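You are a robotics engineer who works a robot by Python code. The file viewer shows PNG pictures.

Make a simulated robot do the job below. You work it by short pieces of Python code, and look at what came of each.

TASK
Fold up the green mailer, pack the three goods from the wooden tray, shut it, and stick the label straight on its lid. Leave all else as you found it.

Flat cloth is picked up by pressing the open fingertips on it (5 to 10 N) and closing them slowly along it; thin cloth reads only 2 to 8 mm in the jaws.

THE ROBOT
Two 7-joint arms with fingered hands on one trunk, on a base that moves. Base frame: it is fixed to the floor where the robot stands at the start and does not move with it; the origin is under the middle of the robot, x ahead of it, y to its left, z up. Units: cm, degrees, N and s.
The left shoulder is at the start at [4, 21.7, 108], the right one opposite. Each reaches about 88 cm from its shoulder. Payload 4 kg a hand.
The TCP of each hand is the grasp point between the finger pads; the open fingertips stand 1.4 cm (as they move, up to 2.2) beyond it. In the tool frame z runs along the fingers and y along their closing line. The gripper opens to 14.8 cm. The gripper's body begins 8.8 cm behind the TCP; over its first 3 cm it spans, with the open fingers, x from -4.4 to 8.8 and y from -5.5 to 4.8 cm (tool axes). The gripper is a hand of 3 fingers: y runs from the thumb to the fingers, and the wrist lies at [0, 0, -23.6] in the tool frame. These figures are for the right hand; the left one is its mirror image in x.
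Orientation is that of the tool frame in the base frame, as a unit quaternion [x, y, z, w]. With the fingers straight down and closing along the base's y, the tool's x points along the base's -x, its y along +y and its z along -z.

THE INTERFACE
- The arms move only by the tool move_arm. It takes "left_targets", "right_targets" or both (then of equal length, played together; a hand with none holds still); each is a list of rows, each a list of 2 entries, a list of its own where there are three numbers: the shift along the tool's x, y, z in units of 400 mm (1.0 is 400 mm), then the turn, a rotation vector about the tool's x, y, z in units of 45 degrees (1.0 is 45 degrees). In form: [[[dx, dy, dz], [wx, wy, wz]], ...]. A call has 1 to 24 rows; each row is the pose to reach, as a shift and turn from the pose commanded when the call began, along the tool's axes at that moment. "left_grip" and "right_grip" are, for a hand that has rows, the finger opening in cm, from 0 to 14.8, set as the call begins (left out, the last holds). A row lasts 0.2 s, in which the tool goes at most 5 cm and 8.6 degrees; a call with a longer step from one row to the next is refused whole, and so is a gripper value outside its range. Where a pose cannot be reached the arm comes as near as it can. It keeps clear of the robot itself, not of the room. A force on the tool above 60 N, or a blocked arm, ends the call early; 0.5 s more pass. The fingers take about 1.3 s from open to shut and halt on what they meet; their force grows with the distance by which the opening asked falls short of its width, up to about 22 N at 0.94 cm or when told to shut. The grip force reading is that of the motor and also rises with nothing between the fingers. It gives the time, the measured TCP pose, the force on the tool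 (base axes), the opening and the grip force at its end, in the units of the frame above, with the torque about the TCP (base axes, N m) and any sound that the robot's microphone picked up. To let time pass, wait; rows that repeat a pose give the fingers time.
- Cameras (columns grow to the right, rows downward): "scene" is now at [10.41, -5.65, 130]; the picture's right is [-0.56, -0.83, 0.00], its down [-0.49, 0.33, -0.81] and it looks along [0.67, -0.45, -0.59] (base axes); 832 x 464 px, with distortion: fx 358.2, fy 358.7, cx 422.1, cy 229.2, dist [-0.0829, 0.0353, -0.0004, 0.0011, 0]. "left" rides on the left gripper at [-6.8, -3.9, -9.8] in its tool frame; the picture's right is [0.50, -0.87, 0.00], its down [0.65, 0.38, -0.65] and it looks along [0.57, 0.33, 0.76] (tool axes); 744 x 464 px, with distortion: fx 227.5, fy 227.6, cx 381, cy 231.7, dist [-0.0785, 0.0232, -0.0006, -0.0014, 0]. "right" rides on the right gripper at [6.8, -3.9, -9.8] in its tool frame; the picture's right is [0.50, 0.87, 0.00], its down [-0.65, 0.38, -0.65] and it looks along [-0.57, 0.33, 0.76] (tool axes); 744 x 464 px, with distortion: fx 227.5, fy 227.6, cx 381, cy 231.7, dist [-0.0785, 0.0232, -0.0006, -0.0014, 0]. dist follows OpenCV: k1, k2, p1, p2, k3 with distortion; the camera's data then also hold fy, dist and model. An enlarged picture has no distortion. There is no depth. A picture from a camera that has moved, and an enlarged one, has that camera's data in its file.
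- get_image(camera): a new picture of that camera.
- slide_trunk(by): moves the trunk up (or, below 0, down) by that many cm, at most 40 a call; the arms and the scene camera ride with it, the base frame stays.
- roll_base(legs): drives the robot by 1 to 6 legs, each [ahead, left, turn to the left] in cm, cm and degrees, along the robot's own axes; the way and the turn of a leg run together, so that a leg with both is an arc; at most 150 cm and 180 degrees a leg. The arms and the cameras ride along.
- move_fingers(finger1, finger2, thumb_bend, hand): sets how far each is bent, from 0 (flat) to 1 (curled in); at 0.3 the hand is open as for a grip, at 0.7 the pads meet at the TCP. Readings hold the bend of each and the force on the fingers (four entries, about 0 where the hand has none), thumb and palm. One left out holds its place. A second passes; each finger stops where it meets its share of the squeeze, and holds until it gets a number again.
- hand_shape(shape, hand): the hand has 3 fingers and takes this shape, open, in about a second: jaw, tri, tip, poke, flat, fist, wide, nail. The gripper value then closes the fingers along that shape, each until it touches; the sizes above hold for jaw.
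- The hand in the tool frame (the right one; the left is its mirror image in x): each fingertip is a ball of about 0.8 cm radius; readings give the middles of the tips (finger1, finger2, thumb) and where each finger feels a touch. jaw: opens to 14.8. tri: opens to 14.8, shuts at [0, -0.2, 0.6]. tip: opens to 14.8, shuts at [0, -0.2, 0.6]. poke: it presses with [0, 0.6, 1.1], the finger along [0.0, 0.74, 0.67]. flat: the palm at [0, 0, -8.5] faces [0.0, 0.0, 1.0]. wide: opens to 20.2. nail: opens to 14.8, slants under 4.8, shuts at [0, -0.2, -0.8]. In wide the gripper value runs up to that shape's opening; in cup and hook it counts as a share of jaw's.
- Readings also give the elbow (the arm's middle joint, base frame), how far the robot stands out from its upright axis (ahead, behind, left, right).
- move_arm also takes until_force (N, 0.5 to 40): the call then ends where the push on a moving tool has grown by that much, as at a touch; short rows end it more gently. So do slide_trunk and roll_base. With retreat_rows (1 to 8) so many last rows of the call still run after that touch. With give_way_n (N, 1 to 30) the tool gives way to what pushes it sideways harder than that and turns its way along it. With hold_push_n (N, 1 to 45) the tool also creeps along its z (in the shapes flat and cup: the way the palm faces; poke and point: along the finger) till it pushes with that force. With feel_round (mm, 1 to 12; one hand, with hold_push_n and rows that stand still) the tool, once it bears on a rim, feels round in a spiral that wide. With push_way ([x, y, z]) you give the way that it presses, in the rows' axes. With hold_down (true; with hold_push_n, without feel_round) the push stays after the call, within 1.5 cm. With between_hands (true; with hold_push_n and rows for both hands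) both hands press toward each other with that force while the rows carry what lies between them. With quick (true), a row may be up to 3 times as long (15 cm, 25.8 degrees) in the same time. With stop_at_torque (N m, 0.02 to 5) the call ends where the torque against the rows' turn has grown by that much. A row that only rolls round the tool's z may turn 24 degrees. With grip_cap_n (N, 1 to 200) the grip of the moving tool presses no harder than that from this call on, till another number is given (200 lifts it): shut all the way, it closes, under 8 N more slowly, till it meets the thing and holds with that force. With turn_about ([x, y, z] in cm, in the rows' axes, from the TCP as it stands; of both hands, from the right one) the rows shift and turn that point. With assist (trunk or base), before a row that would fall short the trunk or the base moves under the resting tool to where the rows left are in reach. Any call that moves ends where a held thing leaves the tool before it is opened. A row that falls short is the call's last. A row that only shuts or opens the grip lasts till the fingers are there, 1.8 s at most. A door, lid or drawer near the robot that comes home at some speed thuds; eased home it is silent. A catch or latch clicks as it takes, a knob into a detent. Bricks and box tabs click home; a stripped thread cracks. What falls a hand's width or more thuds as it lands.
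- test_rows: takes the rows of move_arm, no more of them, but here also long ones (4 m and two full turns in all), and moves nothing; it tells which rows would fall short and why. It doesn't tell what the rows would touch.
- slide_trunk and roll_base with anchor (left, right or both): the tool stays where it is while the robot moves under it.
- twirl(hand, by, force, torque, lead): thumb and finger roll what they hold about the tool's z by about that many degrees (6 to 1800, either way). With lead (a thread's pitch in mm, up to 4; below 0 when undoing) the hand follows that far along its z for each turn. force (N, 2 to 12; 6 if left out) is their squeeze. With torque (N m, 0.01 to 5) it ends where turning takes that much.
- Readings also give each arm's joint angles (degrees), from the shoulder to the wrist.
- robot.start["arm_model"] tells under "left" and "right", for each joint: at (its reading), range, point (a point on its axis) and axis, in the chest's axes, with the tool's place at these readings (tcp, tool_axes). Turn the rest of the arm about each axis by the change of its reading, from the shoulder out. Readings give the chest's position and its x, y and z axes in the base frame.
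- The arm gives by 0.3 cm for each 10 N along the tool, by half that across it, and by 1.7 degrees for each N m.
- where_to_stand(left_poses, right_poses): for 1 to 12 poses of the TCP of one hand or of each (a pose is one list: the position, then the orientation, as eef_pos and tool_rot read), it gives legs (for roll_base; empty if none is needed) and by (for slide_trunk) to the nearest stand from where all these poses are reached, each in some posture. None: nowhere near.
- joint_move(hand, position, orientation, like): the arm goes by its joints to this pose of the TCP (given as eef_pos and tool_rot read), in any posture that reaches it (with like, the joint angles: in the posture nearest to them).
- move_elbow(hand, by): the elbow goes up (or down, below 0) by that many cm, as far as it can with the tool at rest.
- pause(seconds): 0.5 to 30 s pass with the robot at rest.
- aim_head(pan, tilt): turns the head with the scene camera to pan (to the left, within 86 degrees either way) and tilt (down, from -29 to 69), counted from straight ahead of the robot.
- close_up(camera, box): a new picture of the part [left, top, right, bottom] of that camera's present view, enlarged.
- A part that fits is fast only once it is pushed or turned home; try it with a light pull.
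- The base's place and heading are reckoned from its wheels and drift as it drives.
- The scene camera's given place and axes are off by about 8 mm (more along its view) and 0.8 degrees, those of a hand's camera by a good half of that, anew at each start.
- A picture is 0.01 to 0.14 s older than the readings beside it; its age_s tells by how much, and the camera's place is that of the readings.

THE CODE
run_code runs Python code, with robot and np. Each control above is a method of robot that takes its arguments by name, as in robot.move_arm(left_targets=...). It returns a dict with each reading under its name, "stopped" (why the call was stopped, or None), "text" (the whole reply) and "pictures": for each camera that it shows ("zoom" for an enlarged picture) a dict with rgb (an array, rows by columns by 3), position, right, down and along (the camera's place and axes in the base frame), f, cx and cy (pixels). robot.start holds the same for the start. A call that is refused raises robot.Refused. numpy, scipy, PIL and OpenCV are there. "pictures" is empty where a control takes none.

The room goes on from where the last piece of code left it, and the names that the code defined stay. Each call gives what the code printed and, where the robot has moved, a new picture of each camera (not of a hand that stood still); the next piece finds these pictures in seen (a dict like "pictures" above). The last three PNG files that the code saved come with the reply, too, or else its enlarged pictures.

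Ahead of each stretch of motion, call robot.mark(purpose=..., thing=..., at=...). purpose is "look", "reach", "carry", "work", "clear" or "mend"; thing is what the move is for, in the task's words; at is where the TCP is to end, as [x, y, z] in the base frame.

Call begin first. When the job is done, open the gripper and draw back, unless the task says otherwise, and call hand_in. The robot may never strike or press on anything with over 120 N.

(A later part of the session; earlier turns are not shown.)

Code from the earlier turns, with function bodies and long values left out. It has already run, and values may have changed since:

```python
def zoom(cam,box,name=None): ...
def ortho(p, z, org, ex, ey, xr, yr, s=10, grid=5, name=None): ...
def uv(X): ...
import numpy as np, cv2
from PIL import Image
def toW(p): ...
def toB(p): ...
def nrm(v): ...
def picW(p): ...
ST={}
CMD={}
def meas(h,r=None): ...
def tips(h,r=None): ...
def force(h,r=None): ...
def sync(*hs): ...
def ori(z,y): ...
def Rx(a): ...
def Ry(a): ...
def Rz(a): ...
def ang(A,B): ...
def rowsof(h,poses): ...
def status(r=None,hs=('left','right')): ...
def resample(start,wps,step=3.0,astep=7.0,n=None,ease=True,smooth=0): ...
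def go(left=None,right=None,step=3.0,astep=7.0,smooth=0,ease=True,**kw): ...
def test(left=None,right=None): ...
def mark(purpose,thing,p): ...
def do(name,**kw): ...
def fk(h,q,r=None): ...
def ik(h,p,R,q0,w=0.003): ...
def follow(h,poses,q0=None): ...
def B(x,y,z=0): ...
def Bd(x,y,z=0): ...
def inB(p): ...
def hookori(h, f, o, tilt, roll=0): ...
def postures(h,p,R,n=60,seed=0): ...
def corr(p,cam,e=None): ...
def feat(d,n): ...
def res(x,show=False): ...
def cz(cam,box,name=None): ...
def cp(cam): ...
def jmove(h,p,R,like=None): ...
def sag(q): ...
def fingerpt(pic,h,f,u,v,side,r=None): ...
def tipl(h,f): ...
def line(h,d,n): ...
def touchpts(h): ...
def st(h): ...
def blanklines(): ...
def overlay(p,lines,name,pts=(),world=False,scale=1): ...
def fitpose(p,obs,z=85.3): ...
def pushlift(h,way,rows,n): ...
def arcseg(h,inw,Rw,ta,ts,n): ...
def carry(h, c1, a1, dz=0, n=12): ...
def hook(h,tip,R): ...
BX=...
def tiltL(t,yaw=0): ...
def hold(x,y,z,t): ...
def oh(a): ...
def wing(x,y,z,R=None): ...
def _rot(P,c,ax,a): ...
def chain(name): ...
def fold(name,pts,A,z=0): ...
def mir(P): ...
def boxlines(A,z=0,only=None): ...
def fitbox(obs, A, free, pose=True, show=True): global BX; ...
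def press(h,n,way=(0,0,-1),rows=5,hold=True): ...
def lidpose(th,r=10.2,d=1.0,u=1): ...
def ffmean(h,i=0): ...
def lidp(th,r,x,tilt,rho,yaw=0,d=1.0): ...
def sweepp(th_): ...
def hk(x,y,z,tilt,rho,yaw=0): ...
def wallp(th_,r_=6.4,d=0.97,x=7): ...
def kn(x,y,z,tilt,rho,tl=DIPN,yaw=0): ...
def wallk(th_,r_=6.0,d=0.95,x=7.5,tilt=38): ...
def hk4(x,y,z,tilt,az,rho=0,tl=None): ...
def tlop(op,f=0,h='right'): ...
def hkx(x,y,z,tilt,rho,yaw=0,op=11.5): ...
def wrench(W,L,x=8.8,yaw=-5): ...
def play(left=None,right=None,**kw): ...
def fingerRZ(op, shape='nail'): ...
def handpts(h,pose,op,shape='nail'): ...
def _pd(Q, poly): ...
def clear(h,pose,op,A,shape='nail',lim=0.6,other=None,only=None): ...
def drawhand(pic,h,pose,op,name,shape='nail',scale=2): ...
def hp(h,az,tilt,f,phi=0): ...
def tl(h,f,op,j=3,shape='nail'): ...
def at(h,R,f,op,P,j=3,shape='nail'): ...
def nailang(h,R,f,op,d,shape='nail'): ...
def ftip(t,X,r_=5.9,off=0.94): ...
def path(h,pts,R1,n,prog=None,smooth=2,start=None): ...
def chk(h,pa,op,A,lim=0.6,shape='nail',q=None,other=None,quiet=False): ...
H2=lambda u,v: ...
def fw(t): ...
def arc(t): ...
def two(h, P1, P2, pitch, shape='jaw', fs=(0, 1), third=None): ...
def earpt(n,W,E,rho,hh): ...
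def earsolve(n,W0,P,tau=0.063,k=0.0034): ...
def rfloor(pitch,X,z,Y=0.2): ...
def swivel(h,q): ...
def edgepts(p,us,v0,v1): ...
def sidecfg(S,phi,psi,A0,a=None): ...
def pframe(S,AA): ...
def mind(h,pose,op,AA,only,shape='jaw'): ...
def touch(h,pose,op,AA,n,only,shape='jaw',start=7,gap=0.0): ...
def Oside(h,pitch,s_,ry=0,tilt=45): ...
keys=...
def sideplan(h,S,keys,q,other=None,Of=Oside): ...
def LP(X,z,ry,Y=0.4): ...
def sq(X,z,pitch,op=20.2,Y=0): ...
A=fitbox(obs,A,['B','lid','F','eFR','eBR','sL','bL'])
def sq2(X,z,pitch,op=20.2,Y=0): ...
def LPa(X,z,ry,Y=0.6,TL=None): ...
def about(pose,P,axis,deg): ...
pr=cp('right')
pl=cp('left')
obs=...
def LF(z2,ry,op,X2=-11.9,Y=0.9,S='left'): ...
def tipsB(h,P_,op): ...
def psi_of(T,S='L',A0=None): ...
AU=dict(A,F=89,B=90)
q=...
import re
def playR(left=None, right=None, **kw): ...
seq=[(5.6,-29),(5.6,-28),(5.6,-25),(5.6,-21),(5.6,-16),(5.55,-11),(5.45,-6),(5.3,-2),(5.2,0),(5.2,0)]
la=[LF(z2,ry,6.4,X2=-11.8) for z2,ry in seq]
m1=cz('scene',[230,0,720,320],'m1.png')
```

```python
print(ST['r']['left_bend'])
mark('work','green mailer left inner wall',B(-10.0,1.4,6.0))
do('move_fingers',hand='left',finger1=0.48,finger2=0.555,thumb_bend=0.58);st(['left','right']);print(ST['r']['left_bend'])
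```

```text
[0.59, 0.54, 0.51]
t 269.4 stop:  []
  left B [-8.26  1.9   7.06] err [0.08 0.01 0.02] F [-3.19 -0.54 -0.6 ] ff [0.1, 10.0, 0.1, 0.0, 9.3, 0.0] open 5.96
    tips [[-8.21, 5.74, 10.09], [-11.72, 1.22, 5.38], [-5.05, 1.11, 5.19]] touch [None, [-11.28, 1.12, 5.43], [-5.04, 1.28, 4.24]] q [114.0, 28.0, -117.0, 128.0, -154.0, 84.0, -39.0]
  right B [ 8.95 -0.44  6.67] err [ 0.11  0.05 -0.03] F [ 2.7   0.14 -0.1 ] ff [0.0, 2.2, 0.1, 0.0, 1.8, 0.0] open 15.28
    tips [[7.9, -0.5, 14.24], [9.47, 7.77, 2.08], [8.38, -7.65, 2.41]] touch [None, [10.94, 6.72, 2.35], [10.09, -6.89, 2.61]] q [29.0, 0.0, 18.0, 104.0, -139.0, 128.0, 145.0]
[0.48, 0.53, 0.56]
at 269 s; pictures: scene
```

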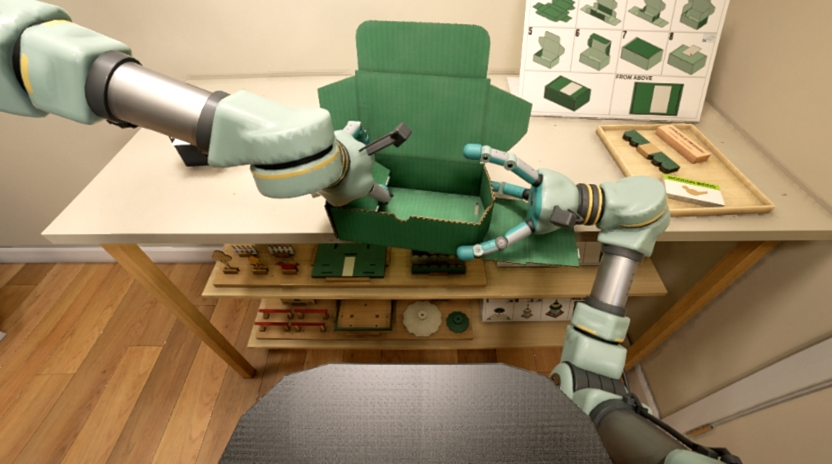

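```python
pl=cp('left');pr=cp('right');AA=sidecfg('L',89,123,dict(A,F=88));AA.update(aL=15,bL=109)
overlay(pl,boxlines(AA),'pl.png',scale=2,pts=[B(-5.04,1.28,4.24)])
z1=zoom('right',[320,70,440,210],'z1.png')
im=np.asarray(z1['rgb']).astype(float)/255;Image.fromarray((np.clip(im,0,1)**0.55*255).astype(np.uint8)).save('z1.png')
z3=zoom('left',[390,90,560,240],'z3.png')
```

```text
at 269 s; pictures: pl.png, z1.png, z3.png
```

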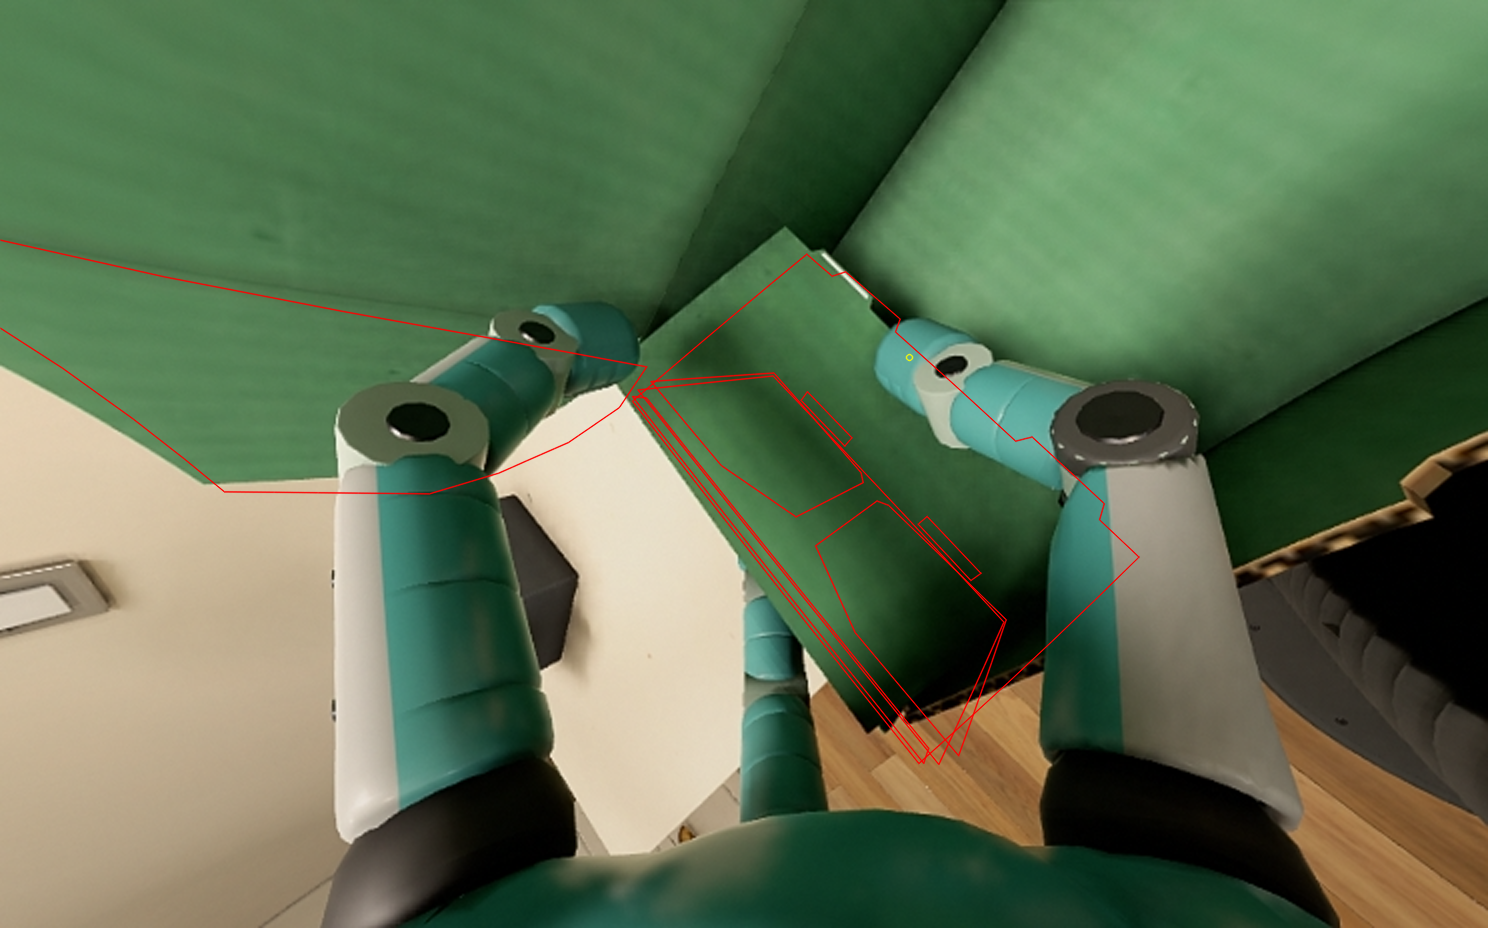

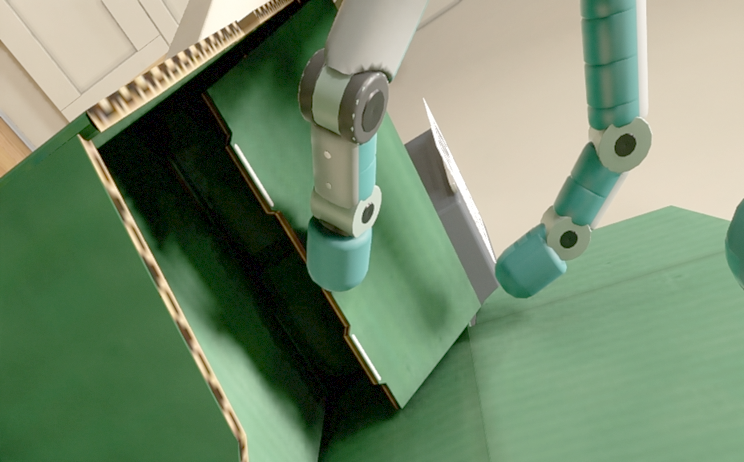

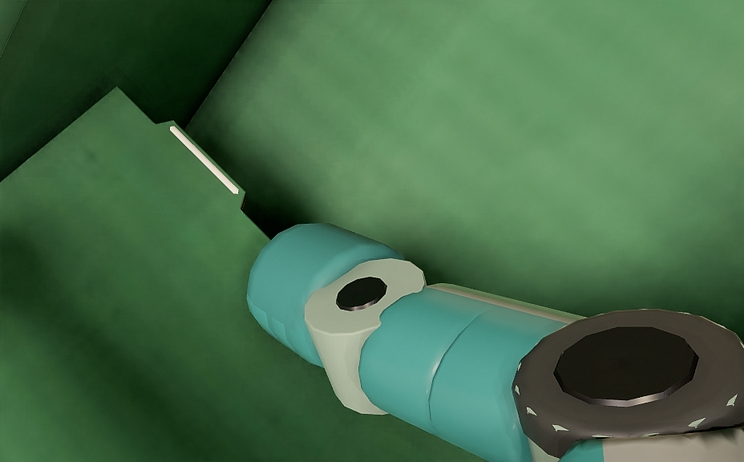

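```python
print(ST['r']['left_moment'])
p0,R0=CMD['left'];la=[(p0+Bd(-0.75,-0.2,-1.35)*s,R0) for s in (0.2,0.45,0.7,0.9,1,1)]
play(left=la);st(['left','right']);print(ST['r']['left_bend'])
z1=zoom('right',[320,70,440,210],'z1.png')
im=np.asarray(z1['rgb']).astype(float)/255;Image.fromarray((np.clip(im,0,1)**0.55*255).astype(np.uint8)).save('z1.png')
```

```text
[0.13, 0.02, -0.15]
t 271.9 stop:  []
  left B [-9.    1.6   5.71] err [ 0.08 -0.09  0.02] F [-0.49 -0.81 -0.5 ] ff [0.0, 6.9, 0.0, 0.0, 11.9, 0.1] open 5.75
    tips [[-8.96, 5.45, 8.74], [-11.81, 0.82, 4.06], [-5.94, 0.92, 3.98]] touch [None, [-11.32, 0.75, 4.17], [-6.1, 1.06, 3.19]] q [112.0, 30.0, -118.0, 129.0, -157.0, 84.0, -38.0]
  right B [ 8.98 -0.42  6.74] err [0.13 0.07 0.04] F [0.69 0.41 0.1 ] ff [0.0, 3.6, 0.0, 0.1, 3.0, 0.1] open 15.22
    tips [[7.92, -0.44, 14.09], [9.42, 7.6, 2.3], [8.4, -7.56, 2.5]] touch [None, [10.8, 6.69, 2.52], [10.01, -6.88, 2.58]] q [29.0, 0.0, 18.0, 104.0, -138.0, 128.0, 145.0]
[0.48, 0.57, 0.57]
at 272 s; pictures: scene, left, z1.png
```

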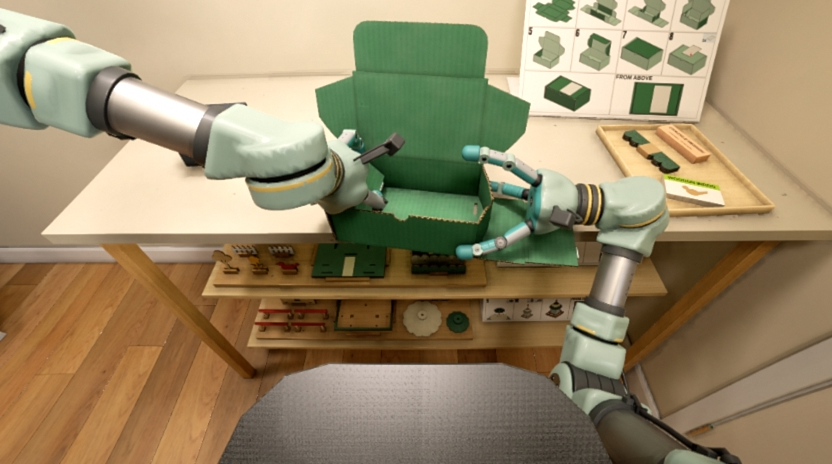

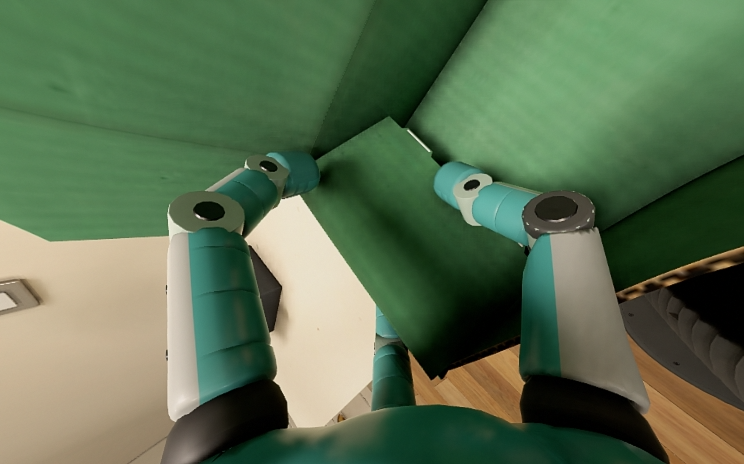

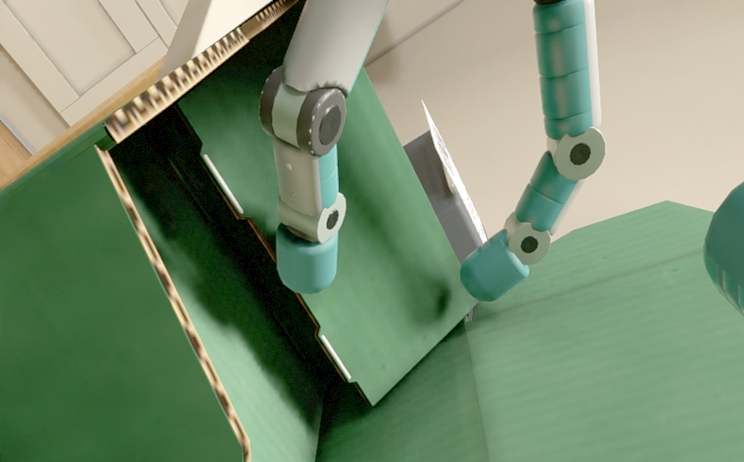

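```python
pl=cp('left');pr=cp('right');m1=cz('scene',[230,0,720,320],'m1.png');AA=dict(A,F=89,B=90,aL=15,bL=117,sL=90,eFL=90,eBL=90)
overlay(pl,boxlines(AA),'pl.png',scale=2,pts=[B(-6.1,1.06,3.19)]);overlay(m1,boxlines(AA),'m1o.png',scale=2)
zr=cz('right',[320,70,440,210],'z1.png');zz=dict(zr);zz['rgb']=((np.asarray(zr['rgb'])/255.)**0.55*255).astype(np.uint8);overlay(zz,boxlines(AA),'z1.png',scale=2,pts=[B(-6.1,1.06,3.19)])
```

```text
at 272 s; pictures: pl.png, m1o.png, z1.png
```

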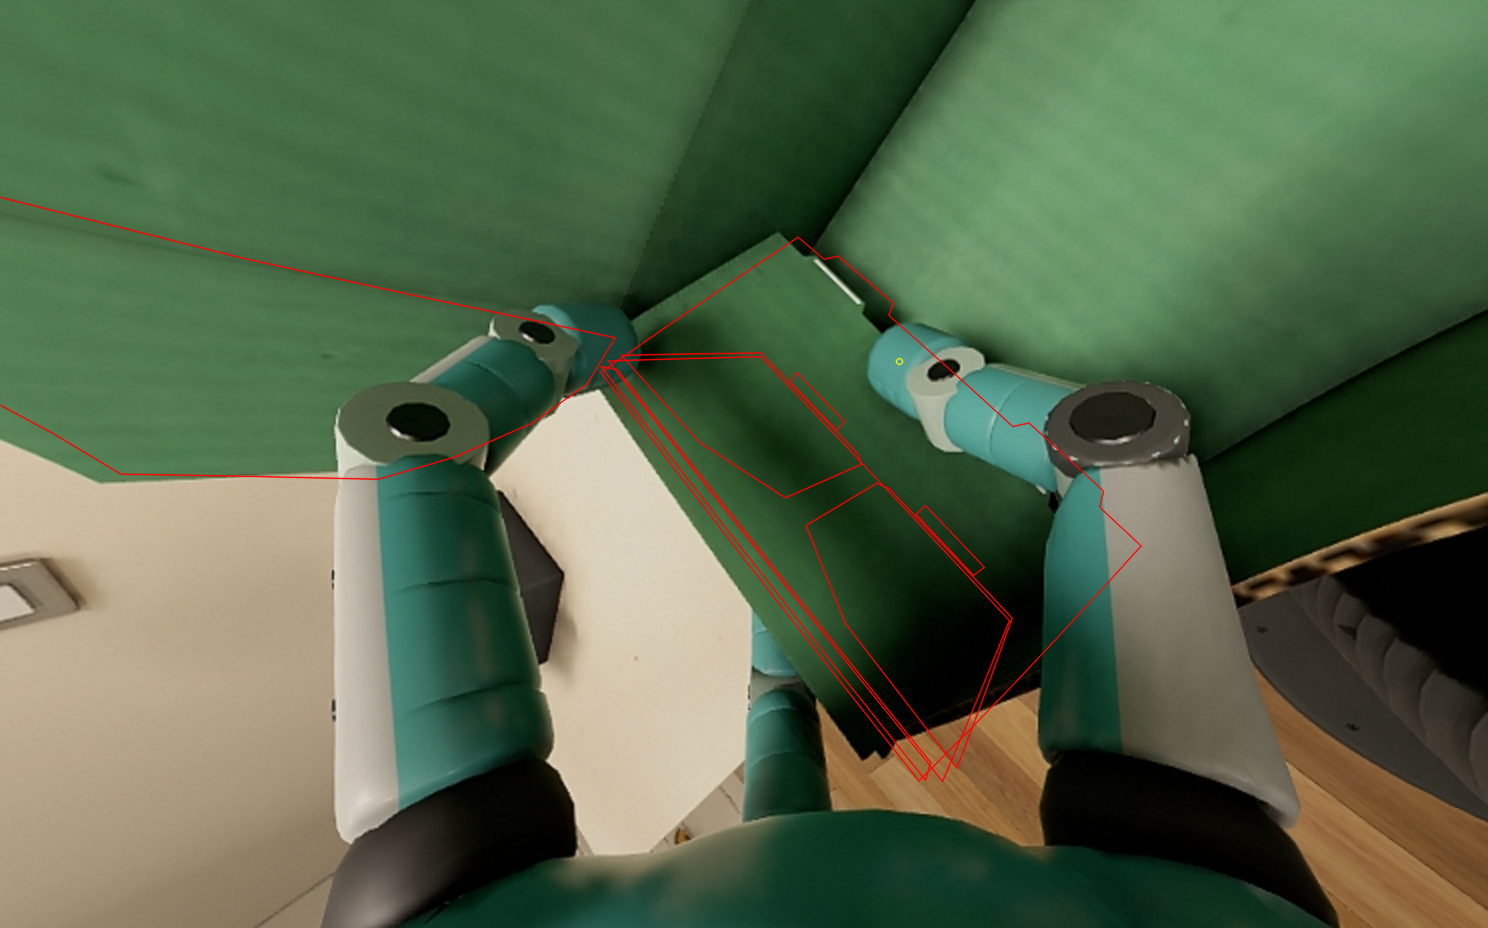

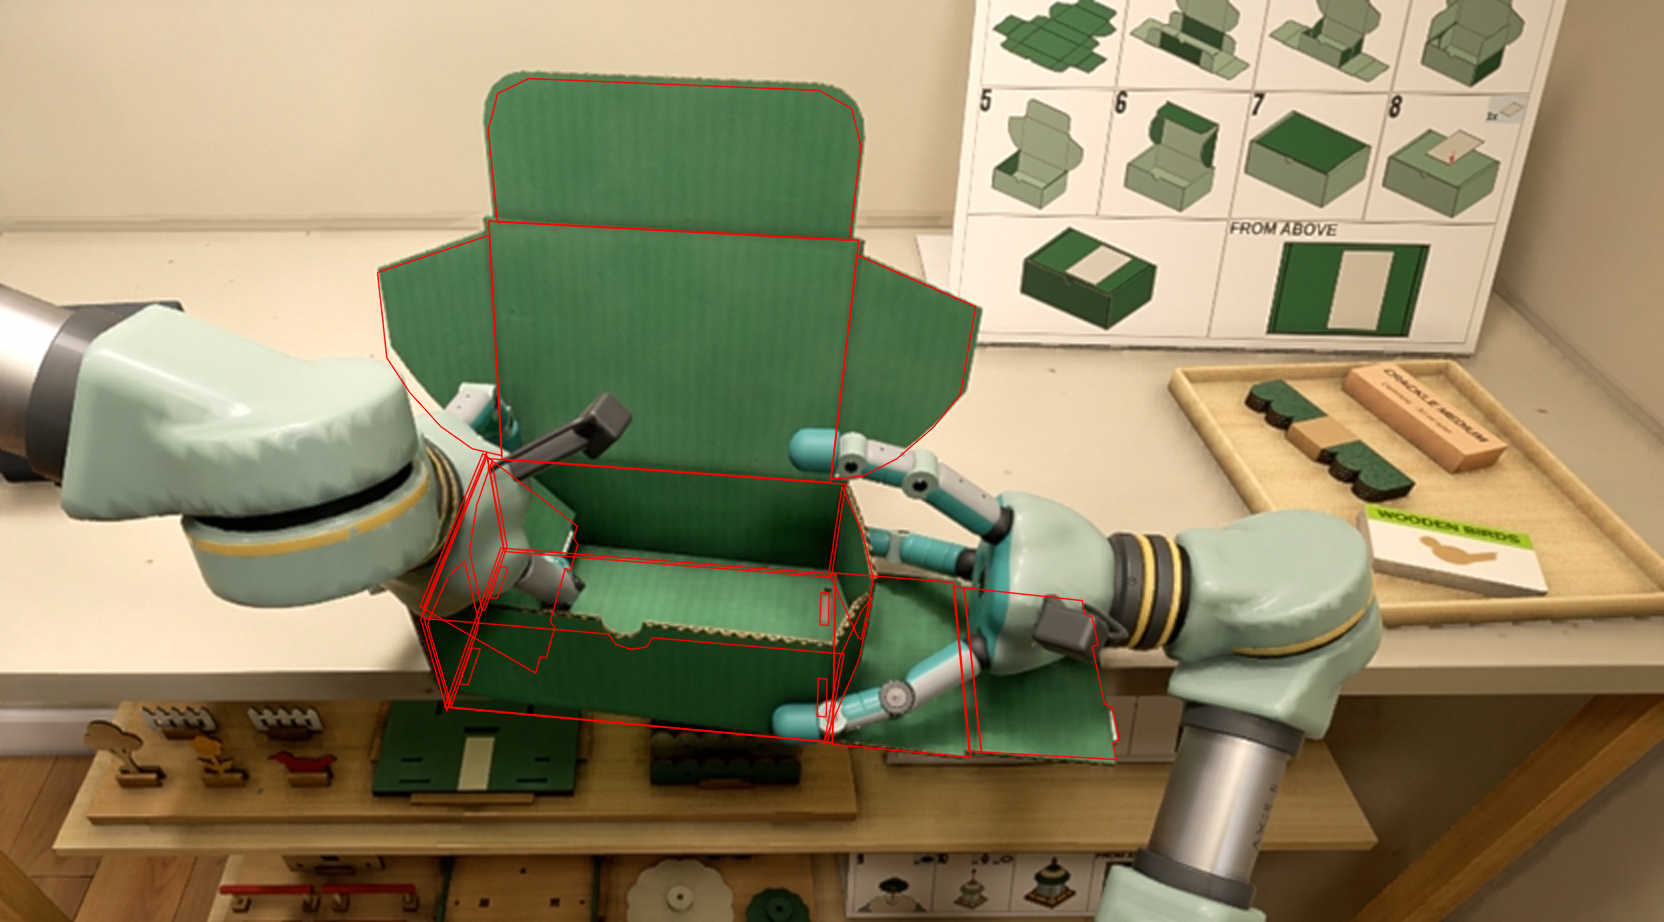

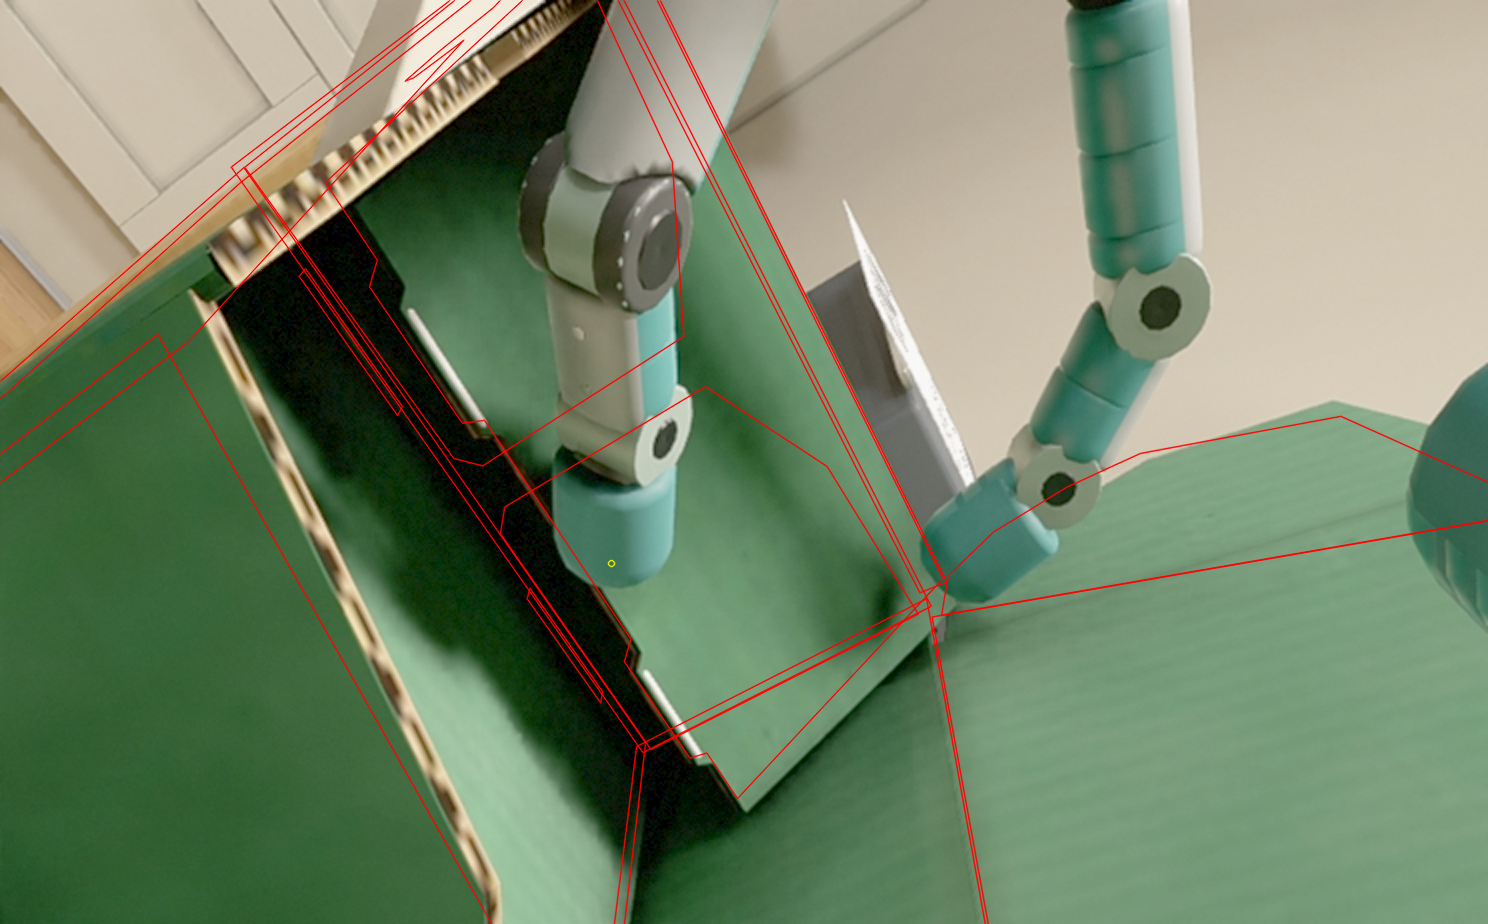

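```python
A.update(AA)
obs=[(pl,'bL',(-26.03,6.08,-0.28),H2(778,233)),(pl,'bL',(-18.85,-6.4,-0.28),H2(868,757)),
(zr,'bL',(-26.03,6.08,-0.28),H2(748,808)),(zr,'bL',(-26.35,-4.6,-0.28),H2(410,310)),(zr,'bL',(-18.85,6.4,-0.28),H2(957,606)),(zr,'F',(10.6,-14.02,-0.14),H2(228,265)),(zr,'B',(-10.6,14.1),H2(933,640)),
(m1,'F',(10.6,-14.02,-0.14),H2(832,641)),(m1,'F',(0,-13,-0.14),H2(628,637)),(m1,'bR',(26.03,-6.08),H2(1114,762)),(m1,'B',(10.6,14.1),H2(843,481)),(m1,'tuck',(0,33.8),H2(674,78)),(m1,'wL',(-16.15,24.2),H2(378,270)),(m1,'wR',(16.15,24.2),H2(982,309))]
fitbox(obs,A,['sL','bL','F','B','lid']);st(['left','right'])
print(fold('bL',[(-26.03,0,-0.28),(-18.85,0,-0.28)],A),fold('sL',[(-18.2,0,-0.28)],A))
def ops(h):
    p,R=meas(h);T=(tips(h)-p)@R;return [float(2*np.hypot(t[0],t[1])-1.6) for t in T]
o=ops('left');print(o);print(clear('left',CMD['left'],o,A,'jaw',1.5))
th=tips('left')[2]
for d in (8,15):
    P_=about(CMD['left'],th,Bd(0,1,0),-d);print(d,tipsB('left',P_,[11,o[1],o[2]]).round(1).tolist(),clear('left',P_,[11,o[1],o[2]],A,'jaw',1.5))
```

```text
pose [-1.14 31.06 -8.55] {'sL': 87.2, 'bL': 121.8, 'F': 90.0, 'B': 89.3, 'lid': -13.5} res [0.08 0.12 0.15 0.13 0.23 0.5  0.29 0.53 0.3  0.24 0.17 0.31 0.29 0.15]
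t 271.9 stop:  []
  left B [-8.87  0.85  5.71] err [ 0.09 -0.09  0.02] F [-0.46 -0.82 -0.5 ] ff [0.0, 6.9, 0.0, 0.0, 11.9, 0.1] open 5.75
    tips [[-8.95, 4.7, 8.74], [-11.64, -0.02, 4.06], [-5.78, 0.26, 3.98]] touch [None, [-11.15, -0.08, 4.17], [-5.94, 0.4, 3.19]] q [112.0, 30.0, -118.0, 129.0, -157.0, 84.0, -38.0]
  right B [ 9.17 -0.61  6.74] err [0.13 0.07 0.04] F [0.68 0.43 0.1 ] ff [0.0, 3.6, 0.0, 0.1, 3.0, 0.1] open 15.22
    tips [[8.11, -0.66, 14.09], [9.37, 7.42, 2.3], [8.81, -7.77, 2.5]] touch [None, [10.77, 6.55, 2.52], [10.4, -7.03, 2.58]] q [29.0, 0.0, 18.0, 104.0, -138.0, 128.0, 145.0]
[[ -5.81   0.     2.95]
 [-10.97   0.     7.94]] [[-11.35   0.     7.19]]
[8.136734565551215, 4.977841591282051, 5.401028495871159]
{'f3>F': (0.53, 'prox', 'in'), 'f1>lid': (1.34, 'tip', 'in'), 'f2>eFL': (0.4, 'tip', 'out'), 'f1>eBL': (1.42, 'tip', 'in'), 'f2>eBL': (0.34, 'tip', 'out'), 'f1>wL': (1.43, 'tip', 'in'), 'f2>sL': (-0.22, 'tip', 'out'), 'f1>aL': (1.24, 'tip', 'in'), 'f2>aL': (0.94, 'prox', 'out'), 'f1>bL': (1.08, 'tip', 'out'), 'f2>bL': (0.94, 'prox', 'in'), 'f3>bL': (-0.09, 'tip', 'out')}
8 [[-9.9, 5.8, 9.2], [-11.7, 0.1, 3.3], [-5.9, 0.2, 4.0]] {'f3>F': (0.63, 'prox', 'in'), 'f1>B': (1.23, 'tip', 'in'), 'f1>lid': (0.49, 'tip', 'in'), 'f2>eFL': (0.37, 'tip', 'out'), 'f1>eBL': (1.43, 'tip', 'in'), 'f2>eBL': (0.3, 'tip', 'out'), 'f1>wL': (0.48, 'tip', 'in'), 'f1>sL': (1.43, 'tip', 'in'), 'f2>sL': (-0.22, 'tip', 'out'), 'f1>aL': (0.88, 'tip', 'in'), 'f2>aL': (1.22, 'prox', 'out'), 'f1>bL': (0.88, 'tip', 'out'), 'f2>bL': (1.22, 'prox', 'in'), 'f3>bL': (-0.1, 'tip', 'out')}
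15 [[-10.5, 5.8, 8.7], [-11.6, 0.1, 2.5], [-5.9, 0.2, 4.0]] {'f3>F': (0.69, 'prox', 'in'), 'f1>B': (0.77, 'tip', 'in'), 'f1>lid': (0.56, 'tip', 'in'), 'f2>eFL': (0.25, 'tip', 'out'), 'f1>eBL': (0.8, 'tip', 'in'), 'f2>eBL': (0.17, 'tip', 'out'), 'f1>wL': (0.35, 'tip', 'in'), 'f1>sL': (0.65, 'tip', 'in'), 'f2>sL': (-0.32, 'tip', 'out'), 'f1>aL': (0.08, 'tip', 'in'), 'palm>aL': (1.46, '', 'out'), 'f1>bL': (0.08, 'tip', 'out'), 'palm>bL': (1.46, '', 'in'), 'f3>bL': (-0.11, 'tip', 'out')}
at 272 s; pictures: none, as the robot has not moved
```

```python
do('move_fingers',hand='left',finger1=0.45,finger2=0.60,thumb_bend=0.65);st(['left','right']);print(ST['r']['left_bend'])
z1=zoom('right',[320,70,440,210],'z1.png')
im=np.asarray(z1['rgb']).astype(float)/255;Image.fromarray((np.clip(im,0,1)**0.55*255).astype(np.uint8)).save('z1.png')
```

```text
t 273.3 stop:  []
  left B [-8.82  0.86  5.83] err [ 0.14 -0.08  0.14] F [ 0.42 -0.48 -0.3 ] ff [0.1, 1.1, 0.0, 0.0, 1.4, 0.1] open 5.0
    tips [[-8.96, 5.13, 9.23], [-11.65, 0.26, 4.42], [-7.19, 0.89, 4.58]] touch [None, [-10.79, 0.22, 4.54], [-7.77, 0.8, 4.19]] q [112.0, 30.0, -118.0, 129.0, -157.0, 84.0, -38.0]
  right B [ 9.16 -0.61  6.73] err [0.12 0.07 0.03] F [-0.32  0.49  0.7 ] ff [0.0, 2.7, 0.0, 0.1, 2.3, 0.1] open 15.3
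    tips [[8.21, -0.63, 14.27], [9.44, 7.5, 2.21], [8.83, -7.78, 2.51]] touch [None, [10.89, 6.51, 2.34], [10.47, -6.97, 2.79]] q [29.0, 0.0, 18.0, 104.0, -139.0, 128.0, 145.0]
[0.45, 0.58, 0.66]
at 273 s; pictures: scene, left, z1.png
```

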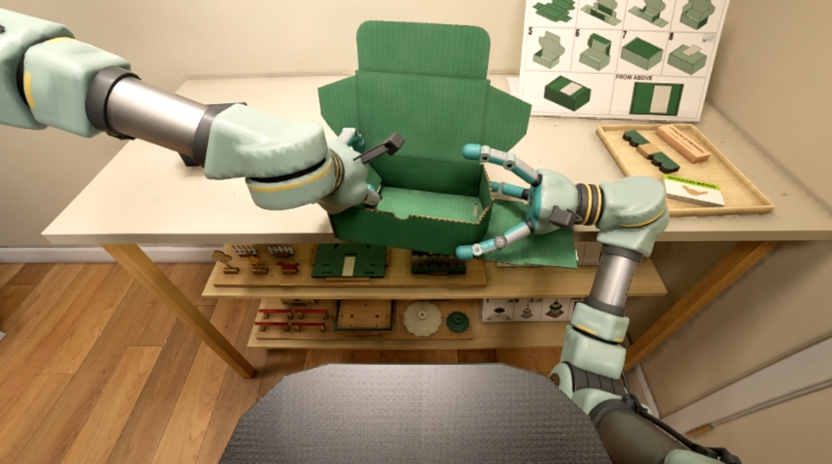

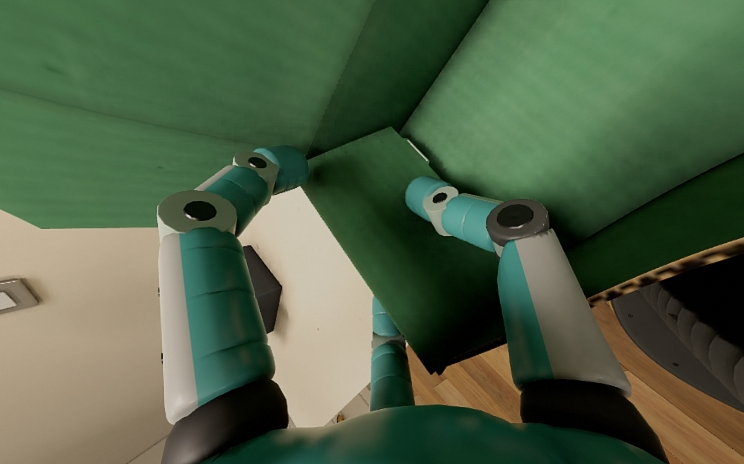

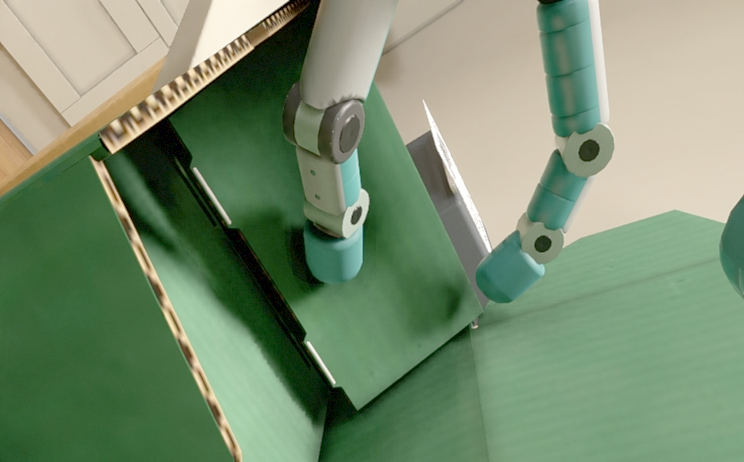

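```python
p0,R0=CMD['left'];la=[(p0+Bd(-1.2,0,-0.15)*s,R0) for s in (0.3,0.7,1)]
playR(left=la);st(['left'])
if not ST['r']['stopped'] or 'held thing' in ST['r']['stopped']:
    do('move_fingers',hand='left',finger2=0.68,thumb_bend=0.76);st(['left','right']);print(ST['r']['left_bend'])
z1=zoom('right',[320,70,440,210],'z1.png')
im=np.asarray(z1['rgb']).astype(float)/255;Image.fromarray((np.clip(im,0,1)**0.55*255).astype(np.uint8)).save('z1.png')
```

```text
t 274.5 stop:  []
  left B [-10.08   0.73   5.56] err [ 0.07 -0.21  0.02] F [ 1.21 -0.25  1.1 ] ff [0.0, 0.8, 0.0, 0.0, 2.2, 0.0] open 4.83
    tips [[-10.23, 5.01, 8.96], [-12.4, 0.33, 4.09], [-8.8, 0.77, 4.5]] touch [None, [-11.72, 0.25, 4.1], [-9.32, 0.76, 4.19]] q [112.0, 32.0, -118.0, 130.0, -157.0, 83.0, -39.0]
t 275.4 stop:  []
  left B [-10.27   0.85   5.71] err [-0.12 -0.08  0.17] F [-0.26 -1.01  1.  ] ff [0.0, 6.2, 0.1, 0.1, 5.7, 0.0] open 4.09
    tips [[-10.41, 5.13, 9.11], [-12.59, 0.78, 4.28], [-9.87, 0.96, 5.31]] touch [None, [-11.98, 0.67, 4.22], [-10.46, 1.02, 5.1]] q [113.0, 32.0, -118.0, 130.0, -157.0, 83.0, -39.0]
  right B [ 9.16 -0.63  6.74] err [0.12 0.05 0.04] F [-0.51  0.18 -0.1 ] ff [0.0, 0.4, 0.0, 0.0, 0.4, 0.0] open 15.19
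    tips [[8.2, -0.54, 14.46], [9.31, 7.26, 2.25], [8.81, -7.79, 2.51]] touch [None, [9.84, 6.49, 2.22], [9.14, -6.98, 2.62]] q [29.0, 0.0, 18.0, 104.0, -138.0, 128.0, 145.0]
[0.45, 0.59, 0.71]
at 275 s; pictures: scene, left, z1.png
```

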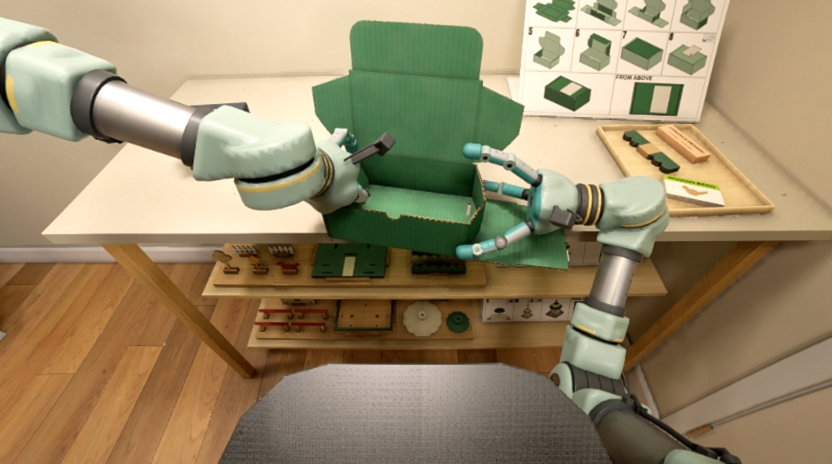

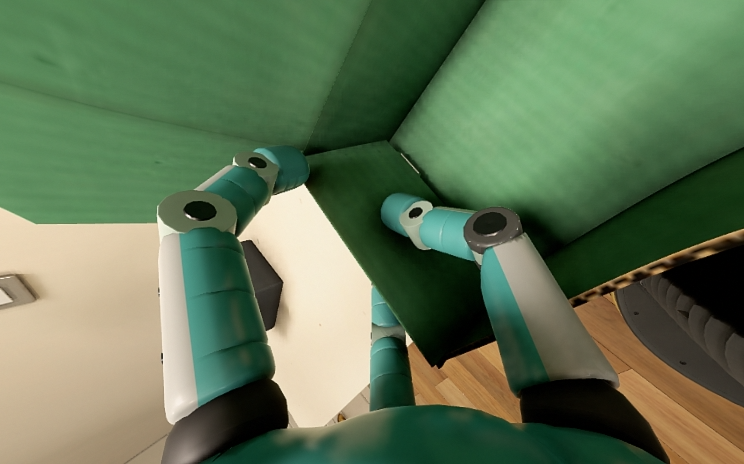

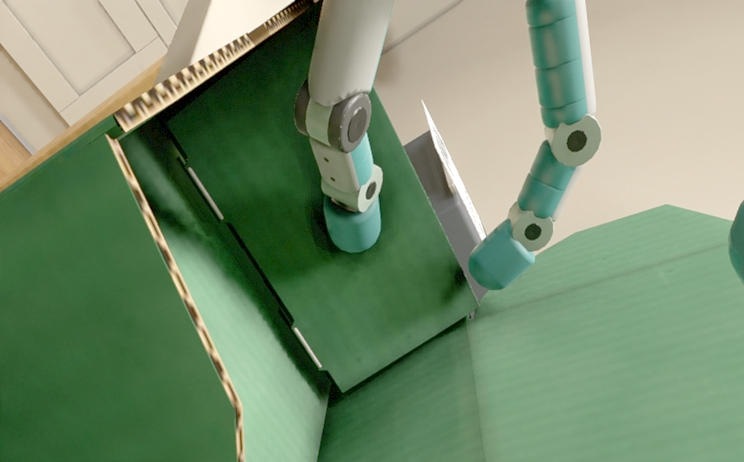

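```python
BX['c']=BX['c']+Bd(-1.0,0,0);A.update(aL=40,bL=128,sL=89)
pl=cp('left');m1=cz('scene',[230,0,720,320],'m1.png');overlay(m1,boxlines(A),'m1o.png',scale=2)
zl=cz('left',[360,110,500,250],'z3.png');zz=dict(zl);zz['rgb']=((np.asarray(zl['rgb'])/255.)**0.5*255).astype(np.uint8);overlay(zz,boxlines(A),'z3.png',scale=1.5)
zr=cz('right',[320,70,440,210],'z1.png');zz=dict(zr);zz['rgb']=((np.asarray(zr['rgb'])/255.)**0.5*255).astype(np.uint8);overlay(zz,boxlines(A),'z1.png',scale=2)
```

```text
at 275 s; pictures: m1o.png, z3.png, z1.png
```

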